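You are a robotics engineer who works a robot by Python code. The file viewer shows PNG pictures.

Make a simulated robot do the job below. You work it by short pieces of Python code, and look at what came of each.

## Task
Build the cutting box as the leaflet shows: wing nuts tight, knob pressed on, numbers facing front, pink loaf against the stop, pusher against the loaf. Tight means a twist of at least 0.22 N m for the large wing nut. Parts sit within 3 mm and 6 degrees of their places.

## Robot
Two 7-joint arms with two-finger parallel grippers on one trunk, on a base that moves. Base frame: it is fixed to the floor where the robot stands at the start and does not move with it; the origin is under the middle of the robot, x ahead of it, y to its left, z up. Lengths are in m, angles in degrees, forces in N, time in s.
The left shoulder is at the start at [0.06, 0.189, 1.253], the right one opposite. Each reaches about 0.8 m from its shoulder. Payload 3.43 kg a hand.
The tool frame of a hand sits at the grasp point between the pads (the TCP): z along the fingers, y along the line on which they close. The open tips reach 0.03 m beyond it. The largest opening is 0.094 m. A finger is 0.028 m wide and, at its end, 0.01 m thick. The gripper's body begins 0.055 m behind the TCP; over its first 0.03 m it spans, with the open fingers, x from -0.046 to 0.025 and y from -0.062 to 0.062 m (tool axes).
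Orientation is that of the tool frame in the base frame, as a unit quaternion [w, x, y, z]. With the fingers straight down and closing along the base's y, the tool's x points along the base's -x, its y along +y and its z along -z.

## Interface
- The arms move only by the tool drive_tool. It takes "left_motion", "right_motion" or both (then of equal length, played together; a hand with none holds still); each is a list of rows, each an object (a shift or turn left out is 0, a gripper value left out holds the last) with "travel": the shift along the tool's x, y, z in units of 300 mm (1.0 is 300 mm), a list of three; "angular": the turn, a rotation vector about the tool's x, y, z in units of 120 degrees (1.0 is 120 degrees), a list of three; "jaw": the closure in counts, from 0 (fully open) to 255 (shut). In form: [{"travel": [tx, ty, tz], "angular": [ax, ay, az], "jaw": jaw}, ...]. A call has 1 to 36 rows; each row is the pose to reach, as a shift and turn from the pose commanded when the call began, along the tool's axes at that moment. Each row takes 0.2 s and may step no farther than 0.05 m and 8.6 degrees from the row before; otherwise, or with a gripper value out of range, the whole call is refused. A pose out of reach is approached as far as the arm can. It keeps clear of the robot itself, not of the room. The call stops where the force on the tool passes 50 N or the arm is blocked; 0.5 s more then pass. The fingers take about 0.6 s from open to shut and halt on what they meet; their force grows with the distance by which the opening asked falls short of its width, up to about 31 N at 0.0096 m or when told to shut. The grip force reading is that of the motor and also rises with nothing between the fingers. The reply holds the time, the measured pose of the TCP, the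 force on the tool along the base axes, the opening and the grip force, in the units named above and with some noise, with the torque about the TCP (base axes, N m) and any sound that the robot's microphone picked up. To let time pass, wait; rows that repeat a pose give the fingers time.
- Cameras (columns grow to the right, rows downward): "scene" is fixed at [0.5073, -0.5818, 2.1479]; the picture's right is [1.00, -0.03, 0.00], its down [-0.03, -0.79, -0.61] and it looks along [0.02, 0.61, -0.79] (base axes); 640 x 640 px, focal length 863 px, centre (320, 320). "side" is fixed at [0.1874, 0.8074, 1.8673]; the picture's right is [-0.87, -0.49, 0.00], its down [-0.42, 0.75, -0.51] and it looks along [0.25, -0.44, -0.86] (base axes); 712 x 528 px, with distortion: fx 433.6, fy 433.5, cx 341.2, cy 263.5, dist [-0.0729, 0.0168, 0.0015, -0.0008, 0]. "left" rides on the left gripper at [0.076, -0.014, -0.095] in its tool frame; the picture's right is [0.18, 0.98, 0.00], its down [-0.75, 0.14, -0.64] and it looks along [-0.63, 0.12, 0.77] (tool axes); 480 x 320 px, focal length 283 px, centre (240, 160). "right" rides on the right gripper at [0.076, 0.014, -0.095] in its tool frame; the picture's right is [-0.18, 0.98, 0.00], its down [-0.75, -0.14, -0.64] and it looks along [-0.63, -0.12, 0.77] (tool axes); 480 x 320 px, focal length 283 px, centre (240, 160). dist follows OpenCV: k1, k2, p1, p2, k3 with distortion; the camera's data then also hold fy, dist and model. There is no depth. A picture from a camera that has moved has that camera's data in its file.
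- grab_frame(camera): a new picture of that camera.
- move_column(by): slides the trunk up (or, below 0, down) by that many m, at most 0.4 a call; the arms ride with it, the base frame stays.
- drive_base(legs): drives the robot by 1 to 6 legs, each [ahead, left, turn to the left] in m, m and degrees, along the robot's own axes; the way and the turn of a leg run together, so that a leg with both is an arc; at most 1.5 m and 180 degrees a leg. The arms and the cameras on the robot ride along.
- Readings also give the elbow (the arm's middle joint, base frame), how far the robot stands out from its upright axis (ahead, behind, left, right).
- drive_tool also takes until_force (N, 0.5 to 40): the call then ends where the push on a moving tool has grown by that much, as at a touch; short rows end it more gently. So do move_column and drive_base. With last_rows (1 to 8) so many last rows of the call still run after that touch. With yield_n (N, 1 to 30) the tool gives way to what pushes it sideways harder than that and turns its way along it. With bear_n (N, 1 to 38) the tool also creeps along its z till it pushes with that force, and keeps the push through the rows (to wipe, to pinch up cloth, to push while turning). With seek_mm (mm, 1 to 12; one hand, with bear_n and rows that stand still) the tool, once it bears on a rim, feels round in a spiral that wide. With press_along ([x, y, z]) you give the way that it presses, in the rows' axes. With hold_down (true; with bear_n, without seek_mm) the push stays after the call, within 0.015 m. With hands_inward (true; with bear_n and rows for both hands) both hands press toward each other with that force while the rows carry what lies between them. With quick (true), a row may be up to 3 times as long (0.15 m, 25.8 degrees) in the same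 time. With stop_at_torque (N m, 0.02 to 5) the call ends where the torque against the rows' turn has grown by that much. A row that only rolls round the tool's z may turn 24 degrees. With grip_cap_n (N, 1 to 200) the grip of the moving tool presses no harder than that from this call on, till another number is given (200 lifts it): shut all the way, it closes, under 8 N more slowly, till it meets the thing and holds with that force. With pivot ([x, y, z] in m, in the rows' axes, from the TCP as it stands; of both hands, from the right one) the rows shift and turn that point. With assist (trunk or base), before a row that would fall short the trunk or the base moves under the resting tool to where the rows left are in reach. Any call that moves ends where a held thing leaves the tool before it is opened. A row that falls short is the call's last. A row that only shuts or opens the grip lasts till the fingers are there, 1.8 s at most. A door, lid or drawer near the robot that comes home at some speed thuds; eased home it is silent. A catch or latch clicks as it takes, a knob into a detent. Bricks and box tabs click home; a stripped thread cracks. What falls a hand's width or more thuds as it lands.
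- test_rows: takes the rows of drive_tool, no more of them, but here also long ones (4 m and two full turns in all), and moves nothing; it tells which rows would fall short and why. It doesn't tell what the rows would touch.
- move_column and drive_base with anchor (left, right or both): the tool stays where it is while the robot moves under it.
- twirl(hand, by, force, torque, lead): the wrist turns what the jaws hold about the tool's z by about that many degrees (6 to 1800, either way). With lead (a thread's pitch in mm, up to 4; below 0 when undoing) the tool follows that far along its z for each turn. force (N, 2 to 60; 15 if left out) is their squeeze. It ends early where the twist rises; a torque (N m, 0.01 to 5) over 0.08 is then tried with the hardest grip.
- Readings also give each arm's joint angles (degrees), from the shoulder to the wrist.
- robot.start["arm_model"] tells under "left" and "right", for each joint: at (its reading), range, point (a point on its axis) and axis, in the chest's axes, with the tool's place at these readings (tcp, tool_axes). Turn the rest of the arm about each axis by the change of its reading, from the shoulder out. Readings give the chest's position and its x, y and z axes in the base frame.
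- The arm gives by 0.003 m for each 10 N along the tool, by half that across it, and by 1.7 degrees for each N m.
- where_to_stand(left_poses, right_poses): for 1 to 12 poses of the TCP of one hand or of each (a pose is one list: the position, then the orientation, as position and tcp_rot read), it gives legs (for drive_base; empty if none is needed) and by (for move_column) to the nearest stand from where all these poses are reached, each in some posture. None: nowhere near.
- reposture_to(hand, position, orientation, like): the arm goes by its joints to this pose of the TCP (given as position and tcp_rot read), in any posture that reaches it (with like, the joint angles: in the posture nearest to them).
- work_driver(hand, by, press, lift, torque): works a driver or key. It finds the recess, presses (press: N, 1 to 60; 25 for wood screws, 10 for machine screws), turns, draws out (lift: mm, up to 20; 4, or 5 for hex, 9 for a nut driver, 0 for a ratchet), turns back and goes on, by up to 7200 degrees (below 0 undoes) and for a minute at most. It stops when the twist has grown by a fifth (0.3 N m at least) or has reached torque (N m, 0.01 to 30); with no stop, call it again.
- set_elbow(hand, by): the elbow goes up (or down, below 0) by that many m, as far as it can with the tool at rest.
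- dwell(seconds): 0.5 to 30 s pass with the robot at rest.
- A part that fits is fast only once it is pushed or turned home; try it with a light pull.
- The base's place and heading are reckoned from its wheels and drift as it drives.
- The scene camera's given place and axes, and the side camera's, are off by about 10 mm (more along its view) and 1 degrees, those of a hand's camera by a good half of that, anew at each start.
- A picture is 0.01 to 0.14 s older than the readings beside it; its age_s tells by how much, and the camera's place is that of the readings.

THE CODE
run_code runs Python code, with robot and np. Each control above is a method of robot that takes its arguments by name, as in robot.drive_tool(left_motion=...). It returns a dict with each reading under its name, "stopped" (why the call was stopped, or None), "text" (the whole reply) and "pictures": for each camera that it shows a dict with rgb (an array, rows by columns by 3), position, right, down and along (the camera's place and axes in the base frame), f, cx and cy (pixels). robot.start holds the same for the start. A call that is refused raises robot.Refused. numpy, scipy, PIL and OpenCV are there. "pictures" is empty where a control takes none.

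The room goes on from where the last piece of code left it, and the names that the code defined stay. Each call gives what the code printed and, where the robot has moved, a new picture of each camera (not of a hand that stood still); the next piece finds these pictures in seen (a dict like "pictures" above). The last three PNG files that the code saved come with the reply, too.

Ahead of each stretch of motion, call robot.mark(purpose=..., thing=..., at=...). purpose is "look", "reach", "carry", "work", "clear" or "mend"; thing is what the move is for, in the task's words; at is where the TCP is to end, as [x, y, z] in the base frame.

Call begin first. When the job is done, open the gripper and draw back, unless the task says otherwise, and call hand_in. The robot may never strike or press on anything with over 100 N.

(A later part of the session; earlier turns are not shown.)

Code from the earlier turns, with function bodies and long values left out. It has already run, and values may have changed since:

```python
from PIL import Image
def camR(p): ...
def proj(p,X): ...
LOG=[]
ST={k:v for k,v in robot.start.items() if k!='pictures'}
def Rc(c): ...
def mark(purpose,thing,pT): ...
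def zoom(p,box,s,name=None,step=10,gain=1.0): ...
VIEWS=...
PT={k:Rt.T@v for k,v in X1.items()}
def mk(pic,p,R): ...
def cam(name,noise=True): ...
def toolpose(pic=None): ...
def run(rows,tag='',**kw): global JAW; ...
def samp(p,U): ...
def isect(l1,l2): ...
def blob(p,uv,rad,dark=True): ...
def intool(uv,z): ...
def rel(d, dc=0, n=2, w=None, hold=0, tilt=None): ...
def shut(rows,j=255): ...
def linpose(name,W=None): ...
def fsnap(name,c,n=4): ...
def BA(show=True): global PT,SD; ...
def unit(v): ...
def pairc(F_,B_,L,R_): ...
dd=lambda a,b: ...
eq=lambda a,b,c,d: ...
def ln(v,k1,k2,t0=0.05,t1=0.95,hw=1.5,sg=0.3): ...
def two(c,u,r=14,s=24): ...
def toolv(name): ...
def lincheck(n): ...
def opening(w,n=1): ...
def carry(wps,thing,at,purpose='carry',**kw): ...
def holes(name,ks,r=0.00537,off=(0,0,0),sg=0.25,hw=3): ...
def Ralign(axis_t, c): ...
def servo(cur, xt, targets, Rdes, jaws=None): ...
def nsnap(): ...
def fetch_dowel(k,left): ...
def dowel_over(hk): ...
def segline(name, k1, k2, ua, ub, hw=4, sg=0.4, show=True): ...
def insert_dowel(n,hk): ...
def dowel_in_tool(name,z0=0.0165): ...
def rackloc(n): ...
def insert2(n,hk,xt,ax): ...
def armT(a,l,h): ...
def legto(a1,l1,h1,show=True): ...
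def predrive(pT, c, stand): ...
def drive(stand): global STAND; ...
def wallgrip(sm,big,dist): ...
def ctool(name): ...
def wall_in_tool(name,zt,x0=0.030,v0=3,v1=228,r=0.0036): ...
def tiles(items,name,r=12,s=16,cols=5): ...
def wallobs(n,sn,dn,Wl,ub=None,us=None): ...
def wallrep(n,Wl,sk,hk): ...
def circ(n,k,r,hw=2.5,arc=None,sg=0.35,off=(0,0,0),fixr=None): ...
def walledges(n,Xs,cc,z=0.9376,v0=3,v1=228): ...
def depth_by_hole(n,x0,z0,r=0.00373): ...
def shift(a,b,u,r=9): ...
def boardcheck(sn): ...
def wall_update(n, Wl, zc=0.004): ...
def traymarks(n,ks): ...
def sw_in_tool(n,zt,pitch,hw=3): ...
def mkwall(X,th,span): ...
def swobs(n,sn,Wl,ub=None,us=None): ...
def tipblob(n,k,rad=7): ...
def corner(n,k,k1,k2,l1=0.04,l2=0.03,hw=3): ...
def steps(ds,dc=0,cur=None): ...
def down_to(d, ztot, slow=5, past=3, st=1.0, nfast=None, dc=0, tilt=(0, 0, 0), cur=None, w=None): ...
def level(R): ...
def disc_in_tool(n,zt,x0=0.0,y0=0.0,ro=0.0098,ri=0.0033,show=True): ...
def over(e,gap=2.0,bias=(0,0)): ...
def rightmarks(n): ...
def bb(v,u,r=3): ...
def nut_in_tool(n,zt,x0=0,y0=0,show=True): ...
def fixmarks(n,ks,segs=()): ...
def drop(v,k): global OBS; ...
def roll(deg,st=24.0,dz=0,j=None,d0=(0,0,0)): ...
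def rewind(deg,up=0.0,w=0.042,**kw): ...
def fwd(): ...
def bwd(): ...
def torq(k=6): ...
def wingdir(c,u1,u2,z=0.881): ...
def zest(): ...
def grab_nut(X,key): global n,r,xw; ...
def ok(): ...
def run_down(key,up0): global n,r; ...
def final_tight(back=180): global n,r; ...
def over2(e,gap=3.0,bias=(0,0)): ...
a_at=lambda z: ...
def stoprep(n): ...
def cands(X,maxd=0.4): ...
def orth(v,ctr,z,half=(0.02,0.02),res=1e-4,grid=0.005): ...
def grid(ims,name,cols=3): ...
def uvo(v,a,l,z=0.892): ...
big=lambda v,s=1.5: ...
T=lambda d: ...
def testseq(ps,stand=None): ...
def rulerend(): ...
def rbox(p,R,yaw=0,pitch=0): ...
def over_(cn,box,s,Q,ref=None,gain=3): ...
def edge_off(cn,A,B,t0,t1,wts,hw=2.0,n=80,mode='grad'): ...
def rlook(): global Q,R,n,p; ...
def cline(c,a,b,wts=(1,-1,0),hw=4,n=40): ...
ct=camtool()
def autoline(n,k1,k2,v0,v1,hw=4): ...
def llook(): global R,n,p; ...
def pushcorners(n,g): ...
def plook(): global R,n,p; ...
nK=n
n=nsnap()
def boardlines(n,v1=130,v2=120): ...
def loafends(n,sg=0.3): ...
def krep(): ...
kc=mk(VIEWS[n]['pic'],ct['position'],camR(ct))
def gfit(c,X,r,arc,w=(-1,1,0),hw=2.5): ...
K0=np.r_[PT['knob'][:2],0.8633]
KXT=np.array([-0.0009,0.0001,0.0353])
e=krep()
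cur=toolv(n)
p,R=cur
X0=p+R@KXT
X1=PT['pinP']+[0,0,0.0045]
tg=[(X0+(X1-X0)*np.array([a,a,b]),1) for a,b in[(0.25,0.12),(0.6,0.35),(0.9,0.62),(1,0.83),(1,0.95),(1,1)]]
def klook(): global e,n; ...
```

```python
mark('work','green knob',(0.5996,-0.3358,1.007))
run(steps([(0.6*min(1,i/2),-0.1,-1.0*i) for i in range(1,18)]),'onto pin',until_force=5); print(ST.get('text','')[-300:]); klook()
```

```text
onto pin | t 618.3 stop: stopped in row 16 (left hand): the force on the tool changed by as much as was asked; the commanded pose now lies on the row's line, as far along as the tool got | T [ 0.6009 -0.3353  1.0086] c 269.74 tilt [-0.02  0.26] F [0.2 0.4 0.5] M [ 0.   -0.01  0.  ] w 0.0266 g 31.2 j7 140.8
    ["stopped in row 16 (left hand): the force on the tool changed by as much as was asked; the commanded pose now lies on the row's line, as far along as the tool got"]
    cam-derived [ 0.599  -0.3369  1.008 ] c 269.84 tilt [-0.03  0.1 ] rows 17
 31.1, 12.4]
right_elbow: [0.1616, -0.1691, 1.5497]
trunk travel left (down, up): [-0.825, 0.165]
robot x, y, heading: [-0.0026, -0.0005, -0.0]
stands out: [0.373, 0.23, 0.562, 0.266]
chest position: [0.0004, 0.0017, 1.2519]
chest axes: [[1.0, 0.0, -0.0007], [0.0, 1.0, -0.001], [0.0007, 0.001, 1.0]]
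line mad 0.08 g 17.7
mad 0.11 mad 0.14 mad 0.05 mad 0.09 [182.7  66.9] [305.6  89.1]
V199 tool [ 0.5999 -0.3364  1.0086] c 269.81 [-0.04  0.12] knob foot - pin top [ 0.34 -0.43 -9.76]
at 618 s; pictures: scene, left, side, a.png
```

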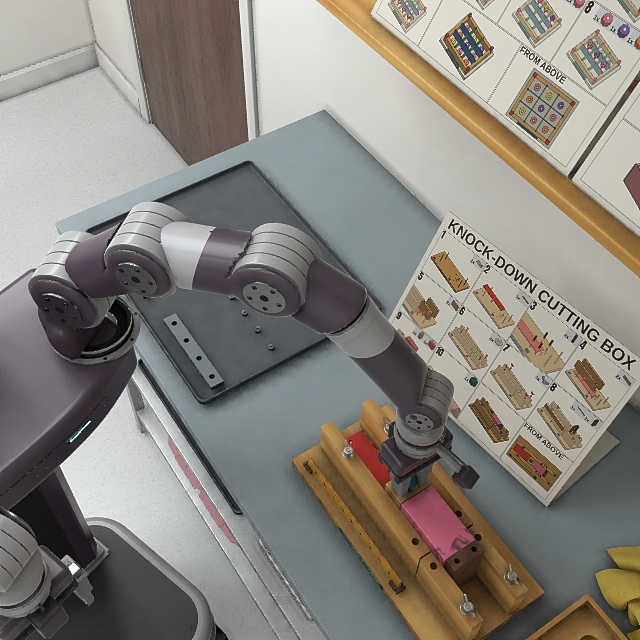

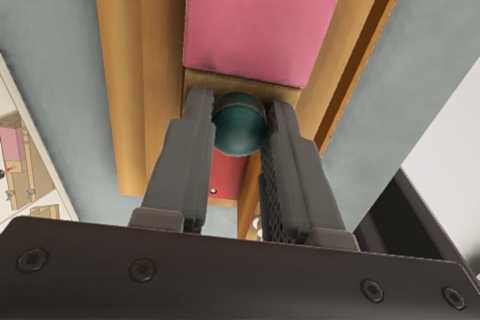

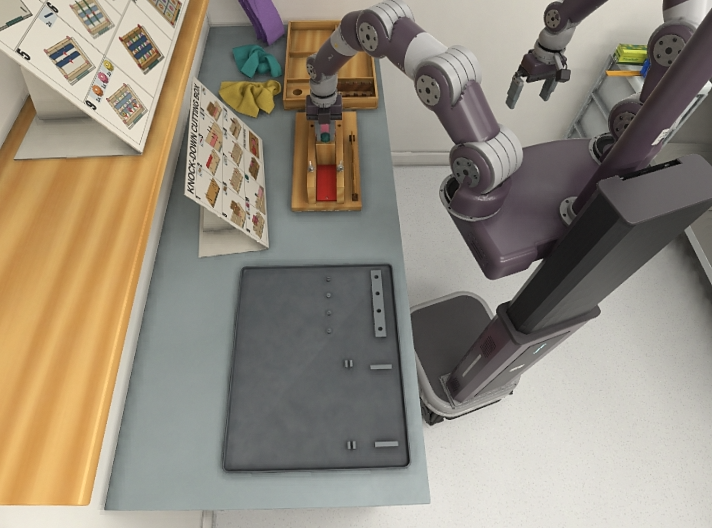

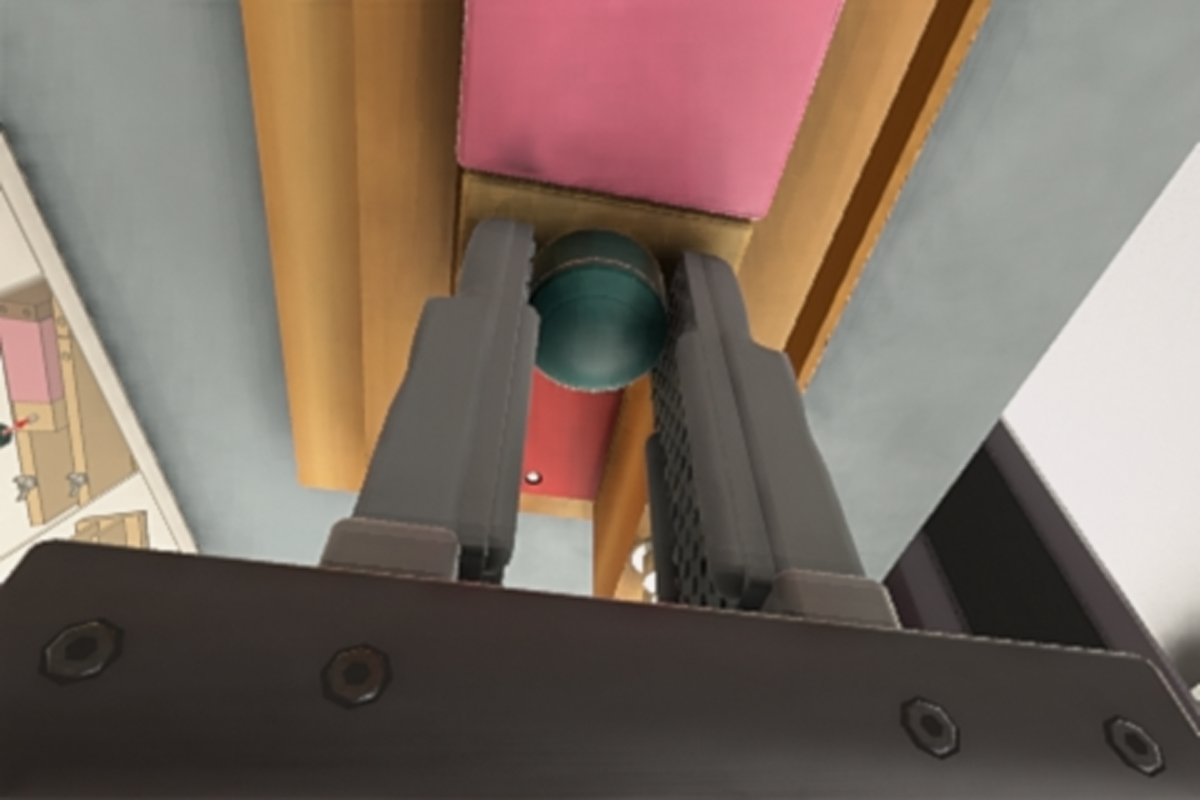

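```python
r=run(steps([(0,0,-1.0*i) for i in range(1,15)]),'press',until_force=25); print(r['text'][:700]); klook()
kc=mk(VIEWS[n]['pic'],ct['position'],camR(ct)); gfit(kc,(0,0,0.0353),0.013,(-55,50)); gfit(kc,(0,0,0.0193),0.0138,(135,225))
```

```text
press | t 621.7 stop: stopped in row 14 (left hand): the force on the tool changed by as much as was asked; the commanded pose now lies on the row's line, as far along as the tool got | T [ 0.6026 -0.3364  1.01  ] c 269.74 tilt [-0.06  0.1 ] F [0.3 0.9 4. ] M [ 0.   -0.04 -0.01] w 0.0266 g 31.2 j7 140.8
    ["stopped in row 14 (left hand): the force on the tool changed by as much as was asked; the commanded pose now lies on the row's line, as far along as the tool got"]
    cam-derived [ 0.6016 -0.3359  1.0089] c 269.79 tilt [0.06 0.1 ] rows 14
clock: 621.7
left_position: [0.6885, 0.0013, 1.01]
left_tcp_rot: [0.0, 0.86, -0.51, -0.001]
left_wrist_force: [-0.2, 0.9, 4.0]
left_ft_torque: [0.02, -0.03, -0.01]
left_grip_width: 0.0266
left_finger_force: 31.2
left_joint angles: [21.2, 51.1, 19.5, 69.4, -0.1, 40.0, 140.8]
left_elbow: [0.5008, 0.0778, 1.3993]
right_position: [0.2114, -0.231, 1.1585]
right_tcp_rot: [-0.001, 0.369, 0.93, 0.0]
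right_wrist_force: [-0.4, -0.3, 0.4]
right_ft_torque: [0.02, -0.04, -0.01]
right_grip_width: 0.0943
right_finger_force: 0.0
right_joint angles: [-12.4, 6.9, 11.6, 130.8, -0.1, 30.7, 12.5]
right_elbow: [0.0647, -0.1431, 1.5756]
left joints allow a turn about the tool's z of: [310.0, -30.0]
trunk travel le
line mad 0.07 g 18.0
mad 0.11 mad 0.13 mad 0.05 mad 0.17 [184.1  69.4] [306.3  91.3]
V200 tool [ 0.6006 -0.3372  1.0085] c 269.77 [0.04 0.07] knob foot - pin top [ 1.07 -1.37 -9.9 ]
shift [-0.63  0.09] r 12.94 mean radial 12.39
shift [-1.69  0.27] r 12.93 mean radial 14.45
at 622 s; pictures: scene, side, a.png
```

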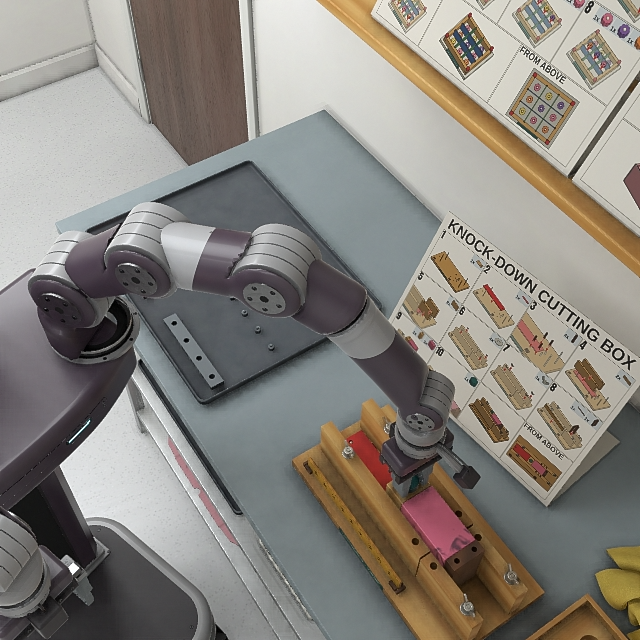

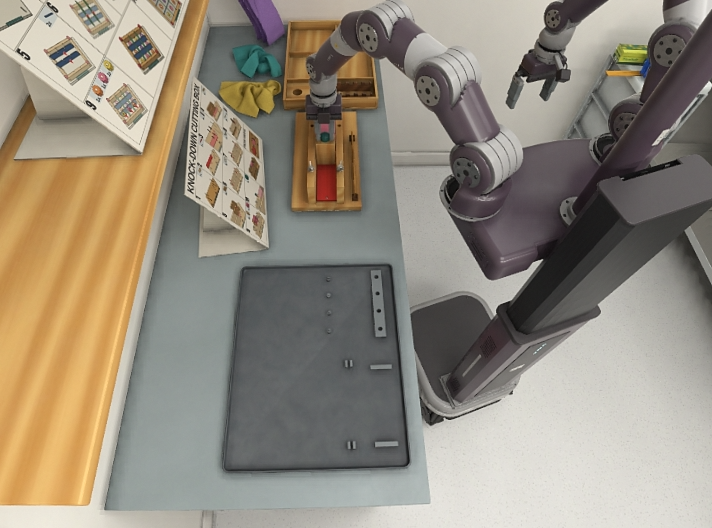

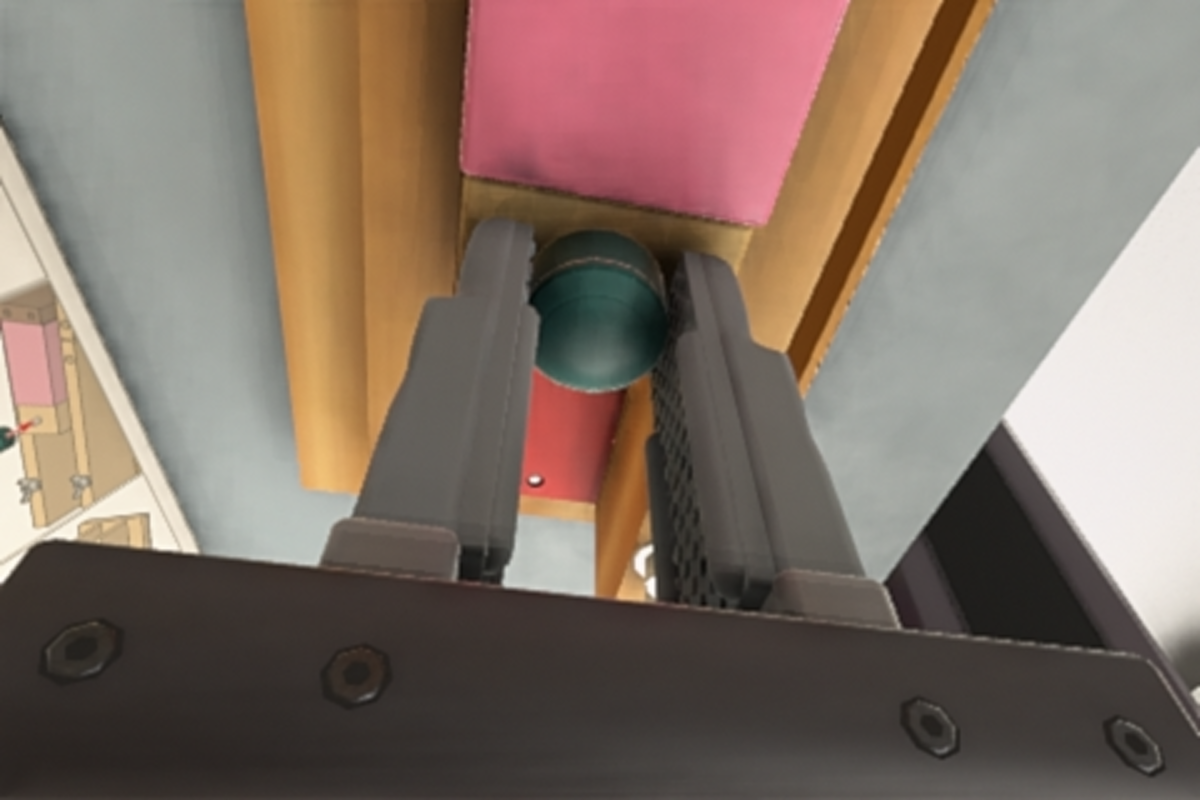

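```python
print(r['text'][700:]); print([k for k in r.keys()])
print(type(LOG),len(LOG)); 
for x in LOG[-3:]: print(str(x)[:200],'...',str(x)[-300:])
fsnap('D200','side',8); fsnap('S200','scene',8)
grid([zoom(cam('D200'),(305,115,345,160),14),zoom(cam('D193'),(305,115,345,160),14)],'a.png',cols=2); zoom(cam('S200'),(380,455,440,515),14,'b.png')
tiles([('V199',(240,100)),('V200',(240,100))],'c.png',r=40,s=9,cols=2)
```

```text
ft (down, up): [-0.853, 0.137]
robot x, y, heading: [0.0625, 0.0867, -43.2]
stands out: [0.615, 0.262, 0.419, 0.266]
chest position: [0.0641, 0.0869, 1.2807]
chest axes: [[0.7278, -0.6858, -0.0006], [0.6858, 0.7278, -0.0003], [0.0007, -0.0002, 1.0]]
stops so far: 1, the hardest at 52 N
stopped in row 14 (left hand): the force on the tool changed by as much as was asked; the commanded pose now lies on the row's line, as far along as the tool got
['stopped', 'text', 'clock', 'left_position', 'left_tcp_rot', 'left_wrist_force', 'left_ft_torque', 'left_grip_width', 'left_finger_force', 'left_joint angles', 'left_elbow', 'right_position', 'right_tcp_rot', 'right_wrist_force', 'right_ft_torque', 'right_grip_width', 'right_finger_force', 'right_joint angles', 'right_elbow', "left joints allow a turn about the tool's z of", 'trunk travel left (down, up)', 'robot x, y, heading', 'stands out', 'chest position', 'chest axes', 'stops so far', 'stopped in row 14 (left hand)', 'pictures']
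<class 'list'> 220
('over', {'stopped': None, 'text': "clock: 614.6\nleft_position: [0.6835, 0.0012, 1.0207]\nleft_tcp_rot: [0.0, 0.86, -0.51, -0.001]\nleft_wrist_force: [0.0, -0.4, 0.8]\nleft_ft_torque: [0.01, -0.01, - ... wn, up)': [-0.853, 0.137], 'robot x, y, heading': [0.0624, 0.0868, -43.2], 'stands out': [0.613, 0.262, 0.417, 0.266], 'chest position': [0.0657, 0.0874, 1.2802], 'chest axes': [[0.7279, -0.6857, -0.0016], [0.6857, 0.7279, -0.0007], [0.0017, -0.0006, 1.0]], 'stops so far': '1, the hardest at 52 N'})
('onto pin', {'stopped': "stopped in row 16 (left hand): the force on the tool changed by as much as was asked; the commanded pose now lies on the row's line, as far along as the tool got", 'text': "c ... 9, -0.6857, -0.0015], [0.6857, 0.7279, -0.0007], [0.0016, -0.0006, 1.0]], 'heard': 'snap', 'stops so far': '1, the hardest at 52 N', 'stopped in row 16 (left hand)': "the force on the tool changed by as much as was asked; the commanded pose now lies on the row's line, as far along as the tool got"})
('press', {'stopped': "stopped in row 14 (left hand): the force on the tool changed by as much as was asked; the commanded pose now lies on the row's line, as far along as the tool got", 'text': "cloc ... st axes': [[0.7278, -0.6858, -0.0006], [0.6858, 0.7278, -0.0003], [0.0007, -0.0002, 1.0]], 'stops so far': '1, the hardest at 52 N', 'stopped in row 14 (left hand)': "the force on the tool changed by as much as was asked; the commanded pose now lies on the row's line, as far along as the tool got"})
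at 622 s; pictures: a.png, b.png, c.png
```

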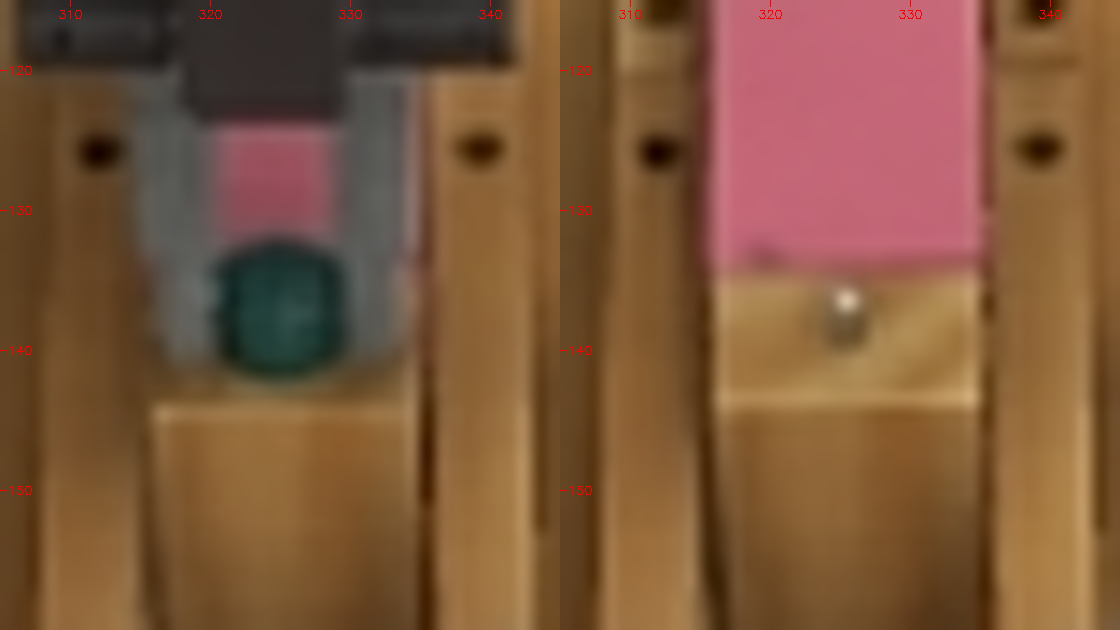

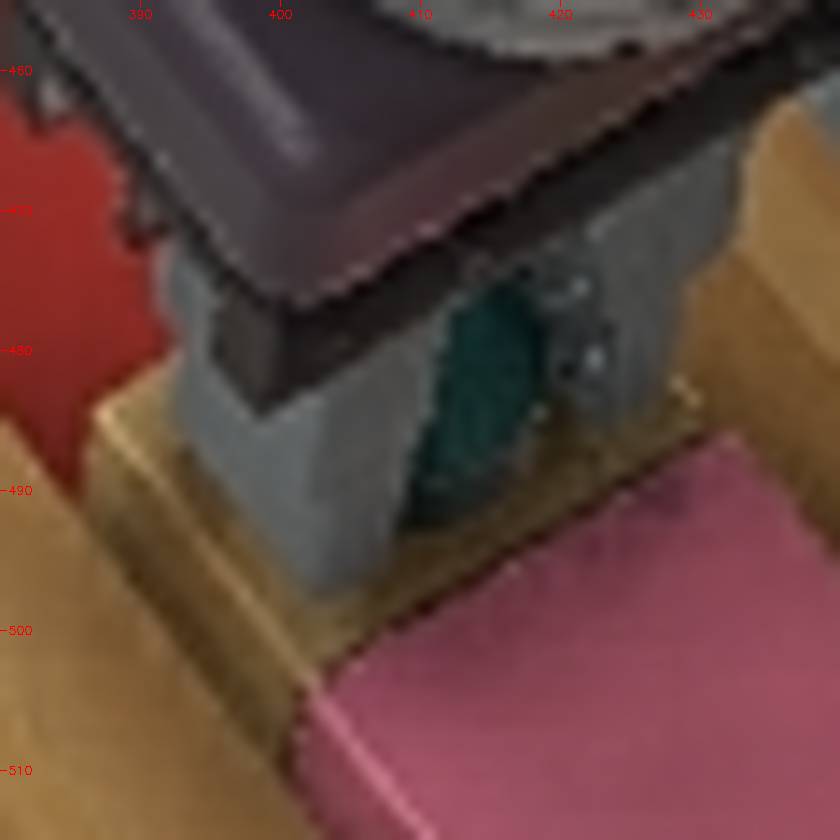

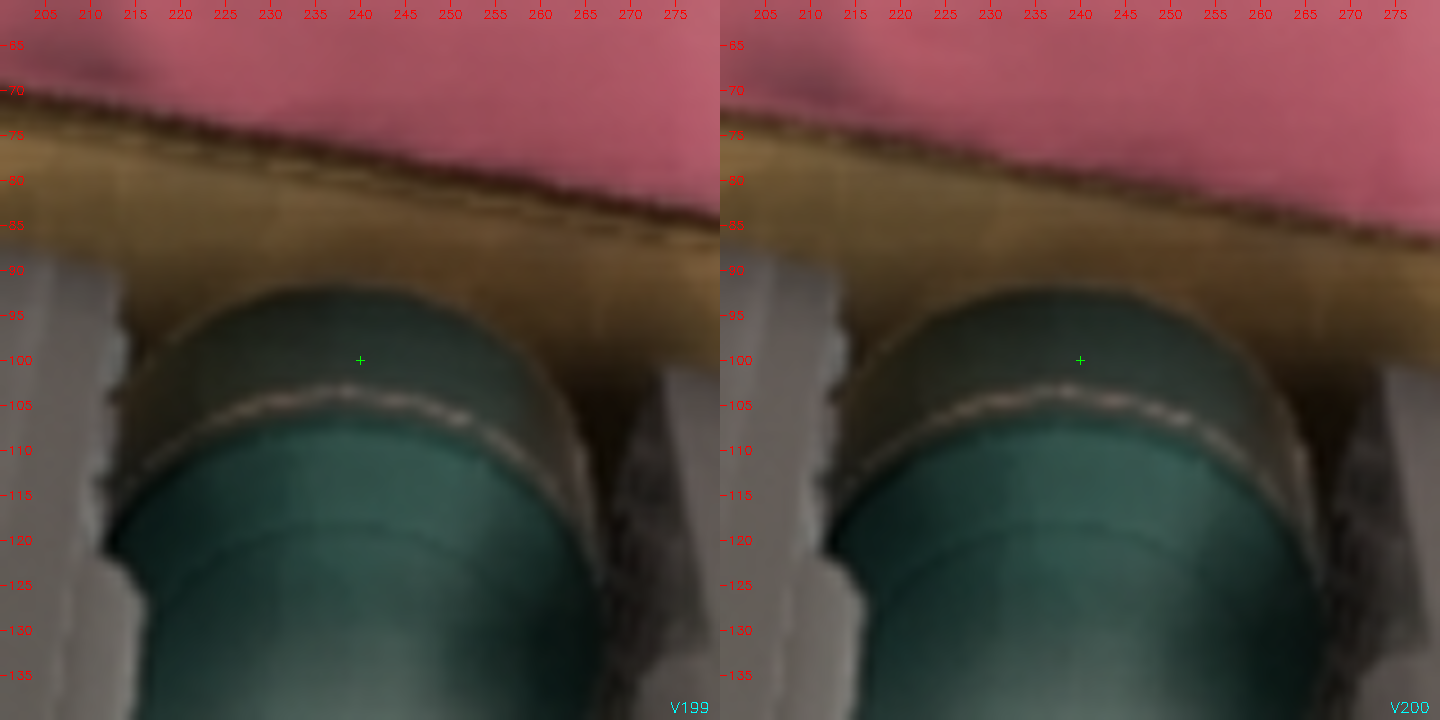

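```python
r=run(steps([(0,0.2,1.5),(0,0.3,3),(0,0.3,4.5),(0,0.3,4.5),(0,0.3,4.5)]),'pull'); print(r.get('heard')); klook()
fsnap('D201','side',8); fsnap('S201','scene',8)
tiles([('V200',(240,90)),(n,(240,90))],'c.png',r=70,s=5,cols=2)
grid([zoom(cam('S200'),(380,465,440,515),11),zoom(cam('S201'),(380,465,440,515),11)],'b.png',cols=2)
```

```text
pull | t 622.7 stop: None | T [ 0.6026 -0.3351  1.0118] c 269.73 tilt [-0.06  0.1 ] F [ 0.9  0.3 -0.5] M [ 0.01 -0.04  0.01] w 0.0266 g 31.3 j7 140.7
    cam-derived [ 0.6011 -0.3361  1.0106] c 269.75 tilt [-0.14  0.11] rows 5
None
line mad 0.07 g 17.1
mad 0.10 mad 0.18 mad 0.05 mad 0.20 [184.1  65.3] [304.7  87.9]
V201 tool [ 0.6003 -0.3366  1.0111] c 269.79 [-0.1   0.11] knob foot - pin top [ 0.64 -0.75 -7.32]
at 623 s; pictures: scene, side, a.png, c.png, b.png
```

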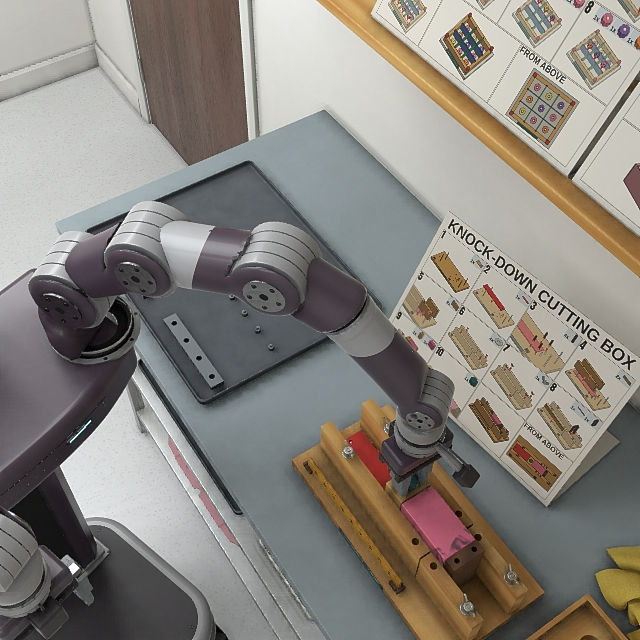

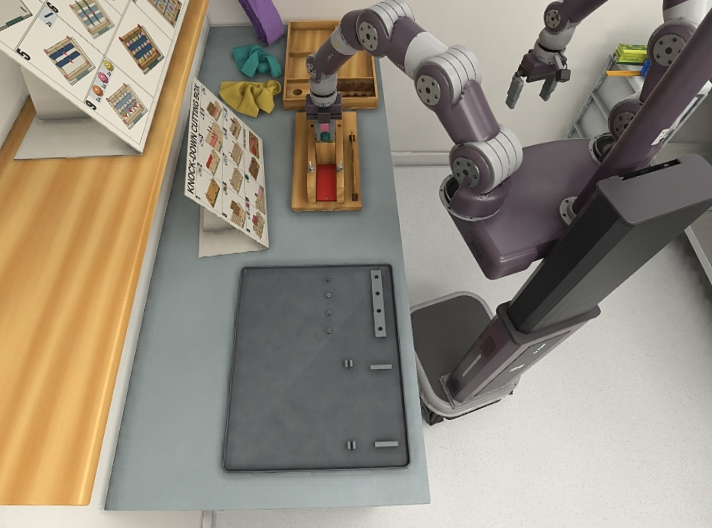

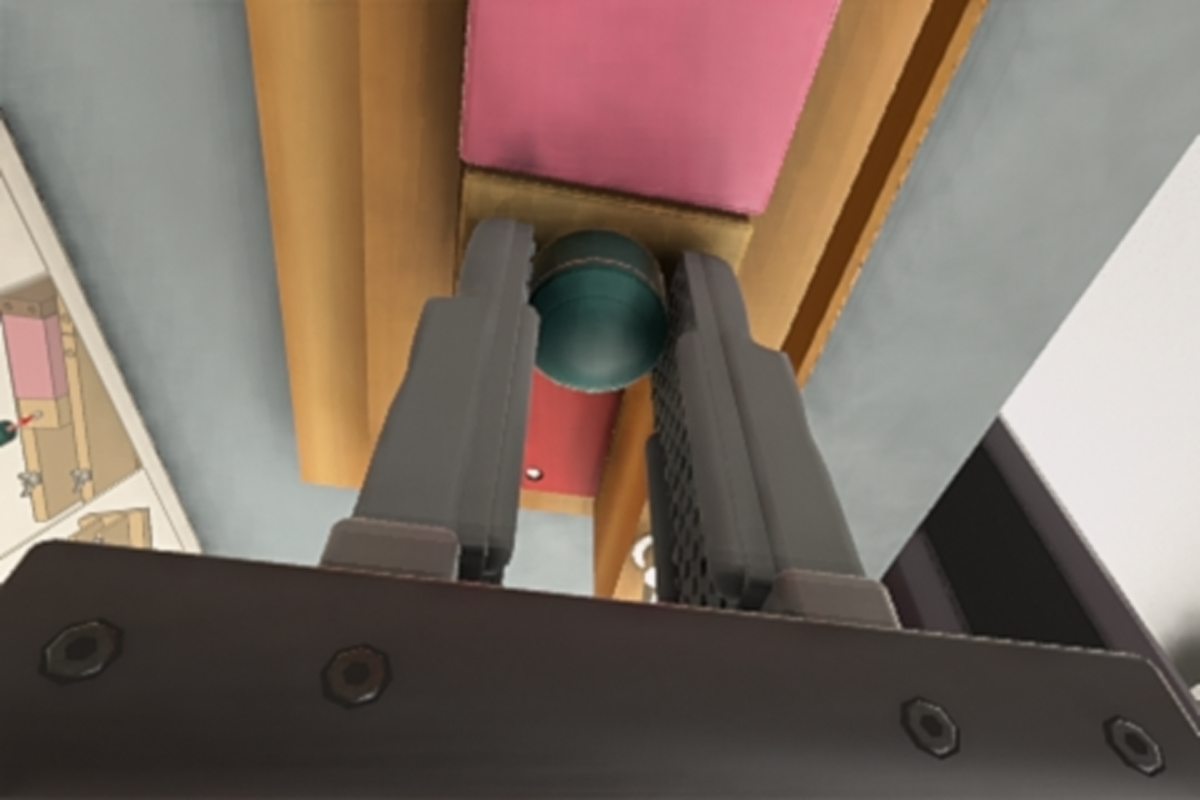

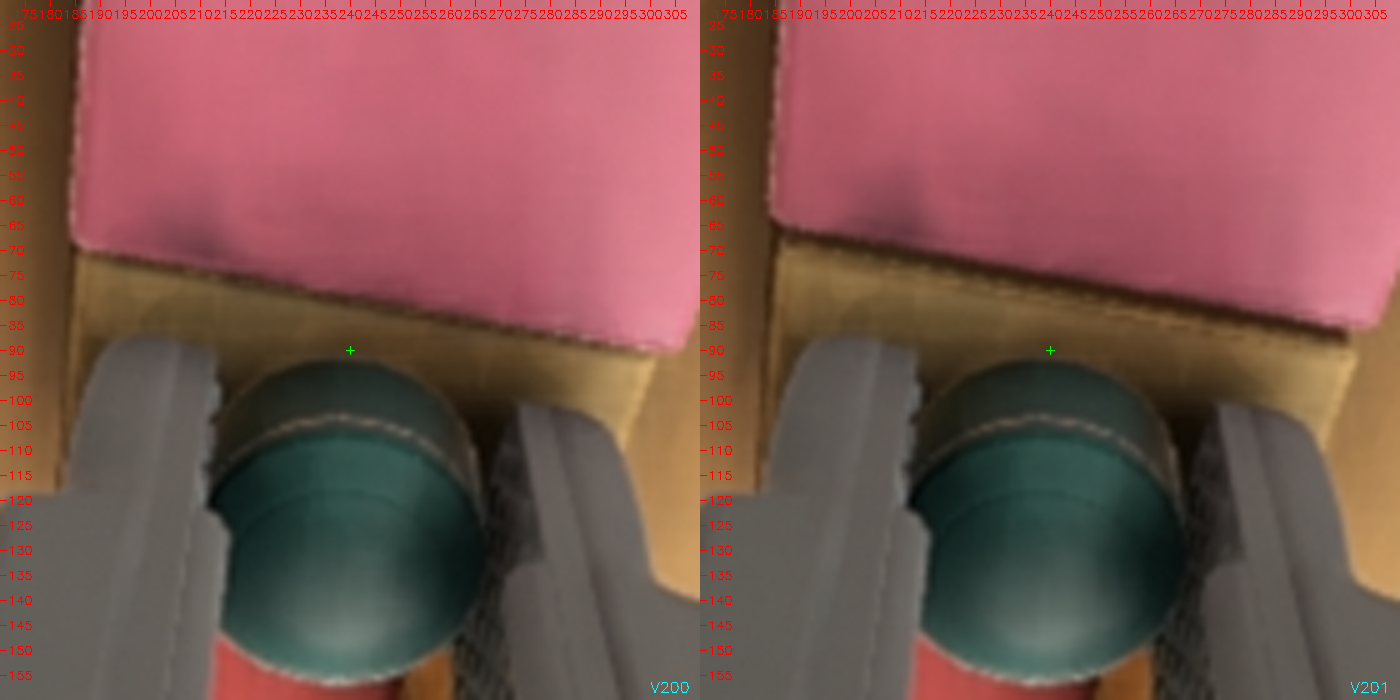

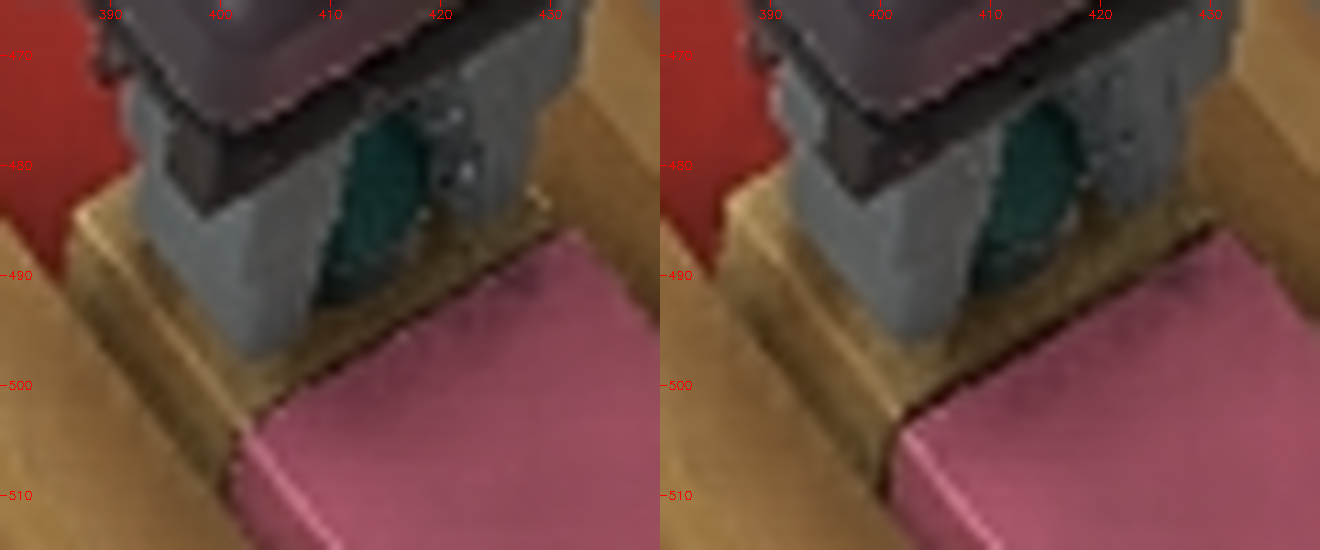

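```python
mark('work','pusher',(0.600,-0.3372,1.008))
r=run(steps([(0,-0.8,-0.4),(0,-1.5,-1.2)]+[(0,-1.6,-1.2-0.8*i) for i in range(1,8)]),'set',until_force=4); print(r.get('heard')); klook()
fsnap('D202','side',8); fsnap('S202','scene',8)
tiles([('V200',(240,90)),(n,(240,90))],'c.png',r=70,s=5,cols=2)
grid([zoom(cam('S193'),(380,465,440,515),11),zoom(cam('S202'),(380,465,440,515),11)],'b.png',cols=2)
```

```text
set | t 624.8 stop: stopped in row 8 (left hand): the force on the tool changed by as much as was asked; the commanded pose now lies on the row's line, as far along as the tool got | T [ 0.6006 -0.3348  1.0089] c 269.73 tilt [-0.06  0.1 ] F [-0.6  1.2  0.1] M [-0.01 -0.02  0.01] w 0.0266 g 30.4 j7 140.9
    ["stopped in row 8 (left hand): the force on the tool changed by as much as was asked; the commanded pose now lies on the row's line, as far along as the tool got"]
    cam-derived [ 0.6004 -0.338   1.007 ] c 269.81 tilt [-0.02  0.11] rows 9
None
line mad 0.08 g 17.5
mad 0.10 mad 0.12 mad 0.03 mad 0.10 [182.1  69. ] [304.7  90.8]
V202 tool [ 0.5999 -0.3372  1.0084] c 269.76 [0.   0.15] knob foot - pin top [ 0.22 -1.35 -9.9 ]
at 625 s; pictures: scene, side, a.png, c.png, b.png
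```

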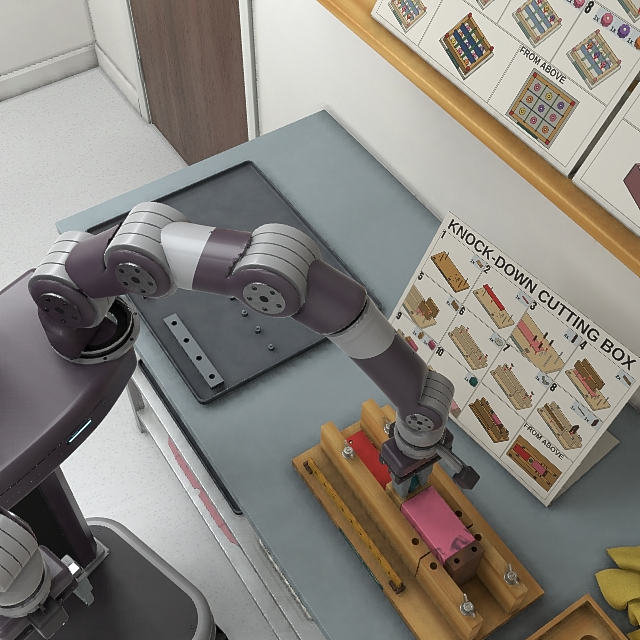

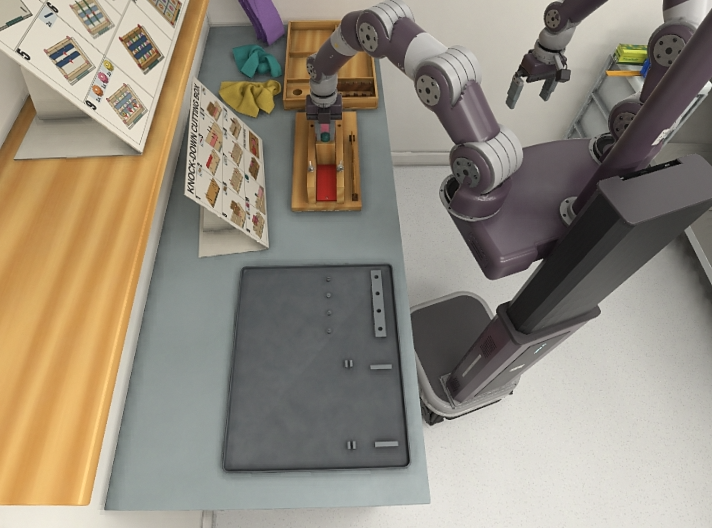

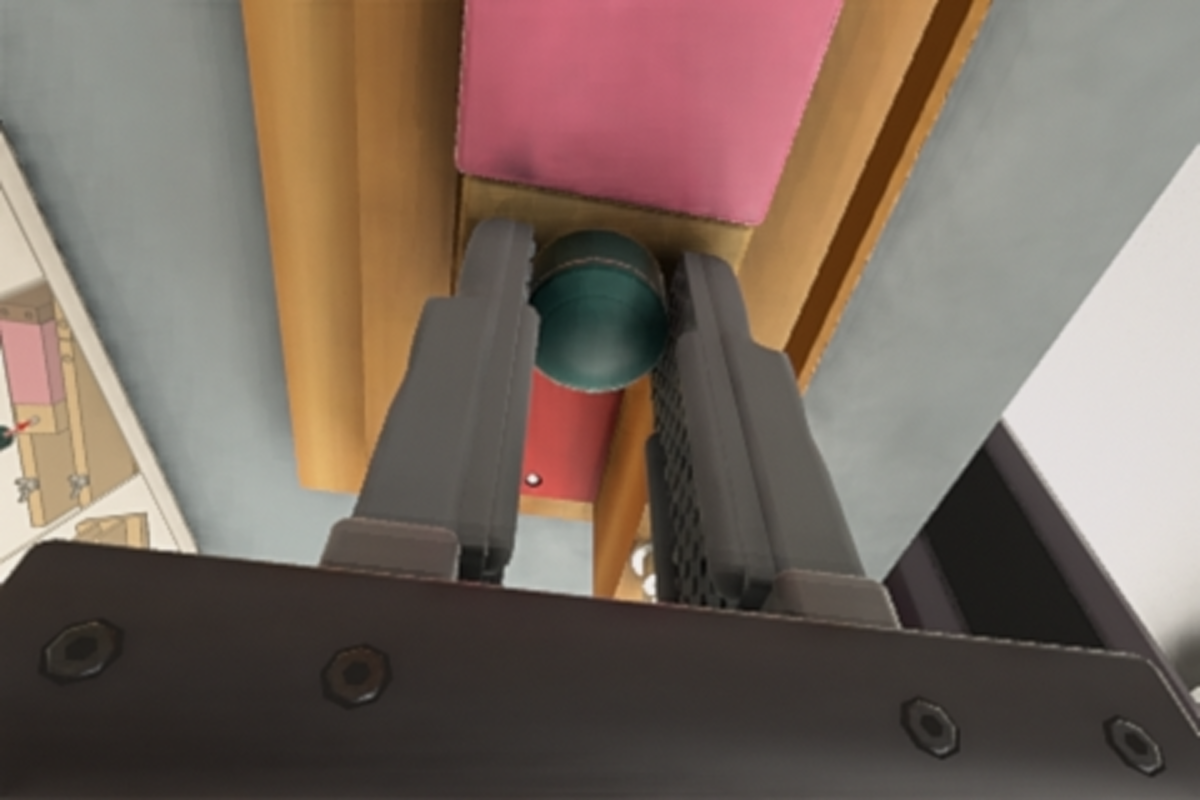

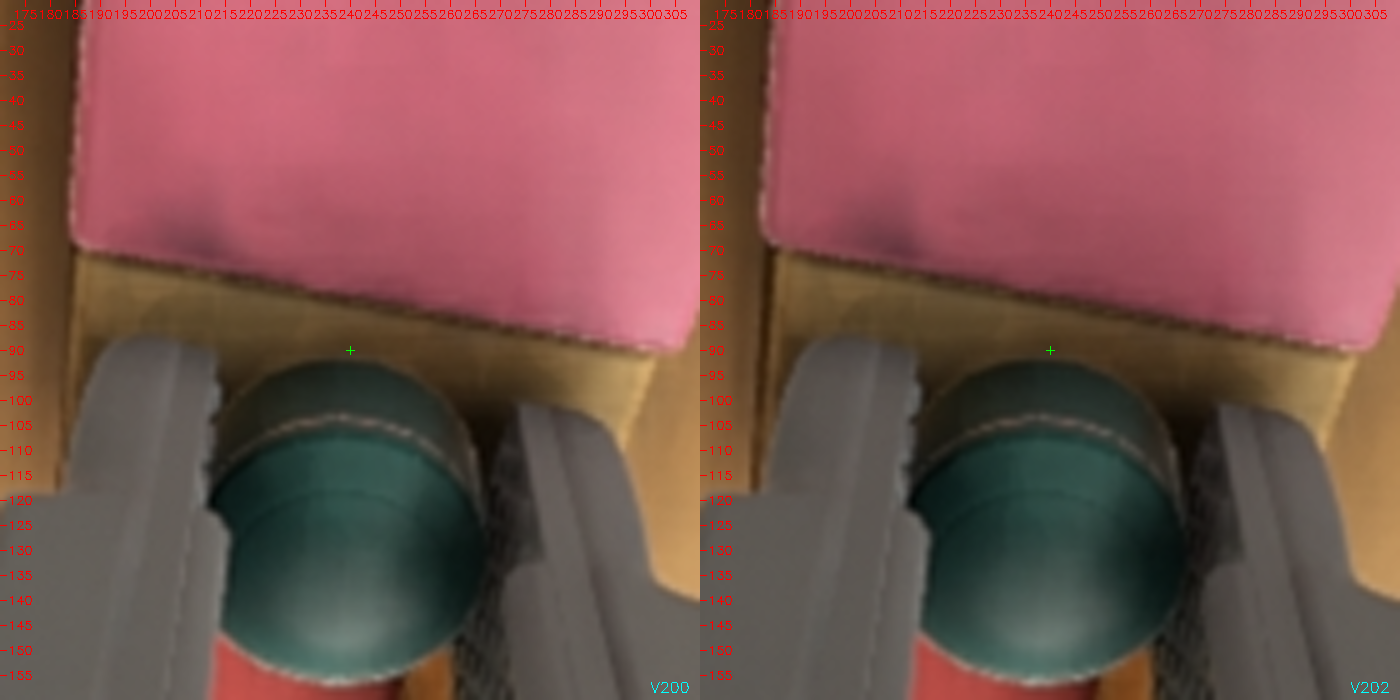

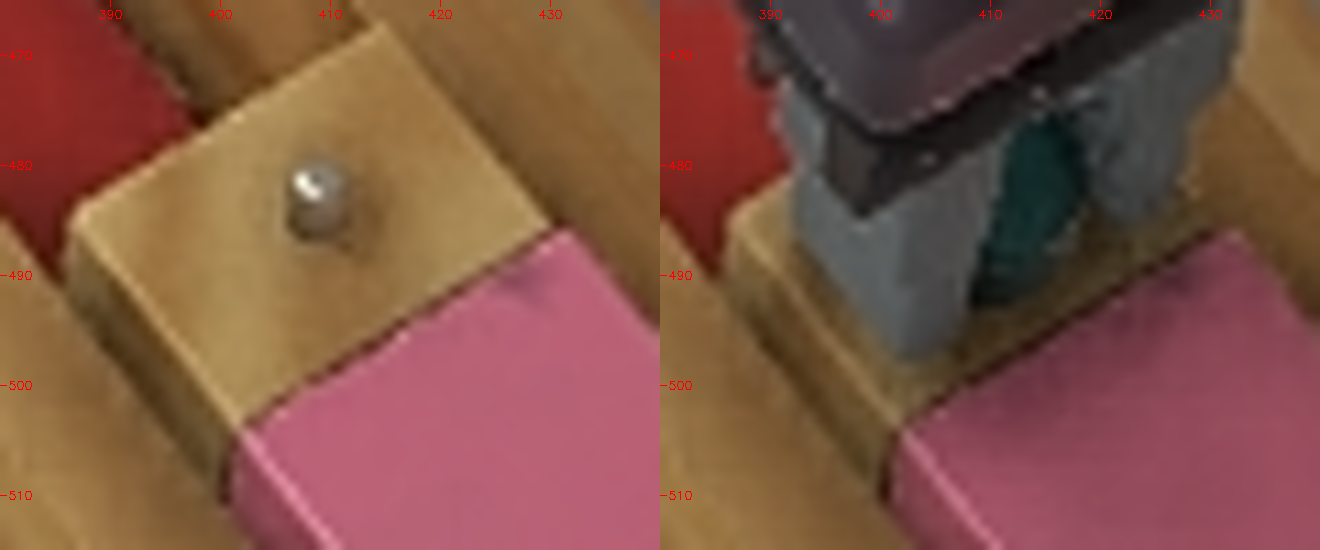

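```python
E=(0.50,-0.16,1.14)
mark('clear','green knob',E)
run(opening(0.042),'open'); nrel=nsnap()
p=toolpose()[0]
carry([(p[0],p[1],1.085,None),E+(270,)],'green knob',E,purpose='clear',w=0.094,rad=0.04,jspan=(0.35,0.9))
n=nsnap(); fsnap('SF','scene',10); fsnap('DF','side',10)
zoom(cam('SF'),(280,385,560,640),5,'a.png',step=20); zoom(cam('DF'),(280,85,375,220),9,'b.png'); Image.fromarray(big(nrel,2)).save('c.png')
```

```text
open | t 625.3 stop: None | T [ 0.6008 -0.3354  1.0086] c 269.73 tilt [-0.02  0.26] F [-0.3 -0.3  0.3] M [ 0.01 -0.   -0.01] w 0.0423 g 0.0 j7 140.9
    cam-derived [ 0.6001 -0.3375  1.0069] c 269.68 tilt [-0.   0.2] rows 1
clear green knob | t 627.8 stop: None | T [ 0.4997 -0.1593  1.1439] c 269.88 tilt [-0.16  0.04] F [-0.3 -0.2  0.3] M [-0.04 -0.   -0.03] w 0.0932 g 0.1 j7 133.7
    cam-derived [ 0.4999 -0.1597  1.1411] c 269.94 tilt [-0.33 -0.03] rows 10
at 628 s; pictures: scene, left, side, a.png, b.png, c.png
```

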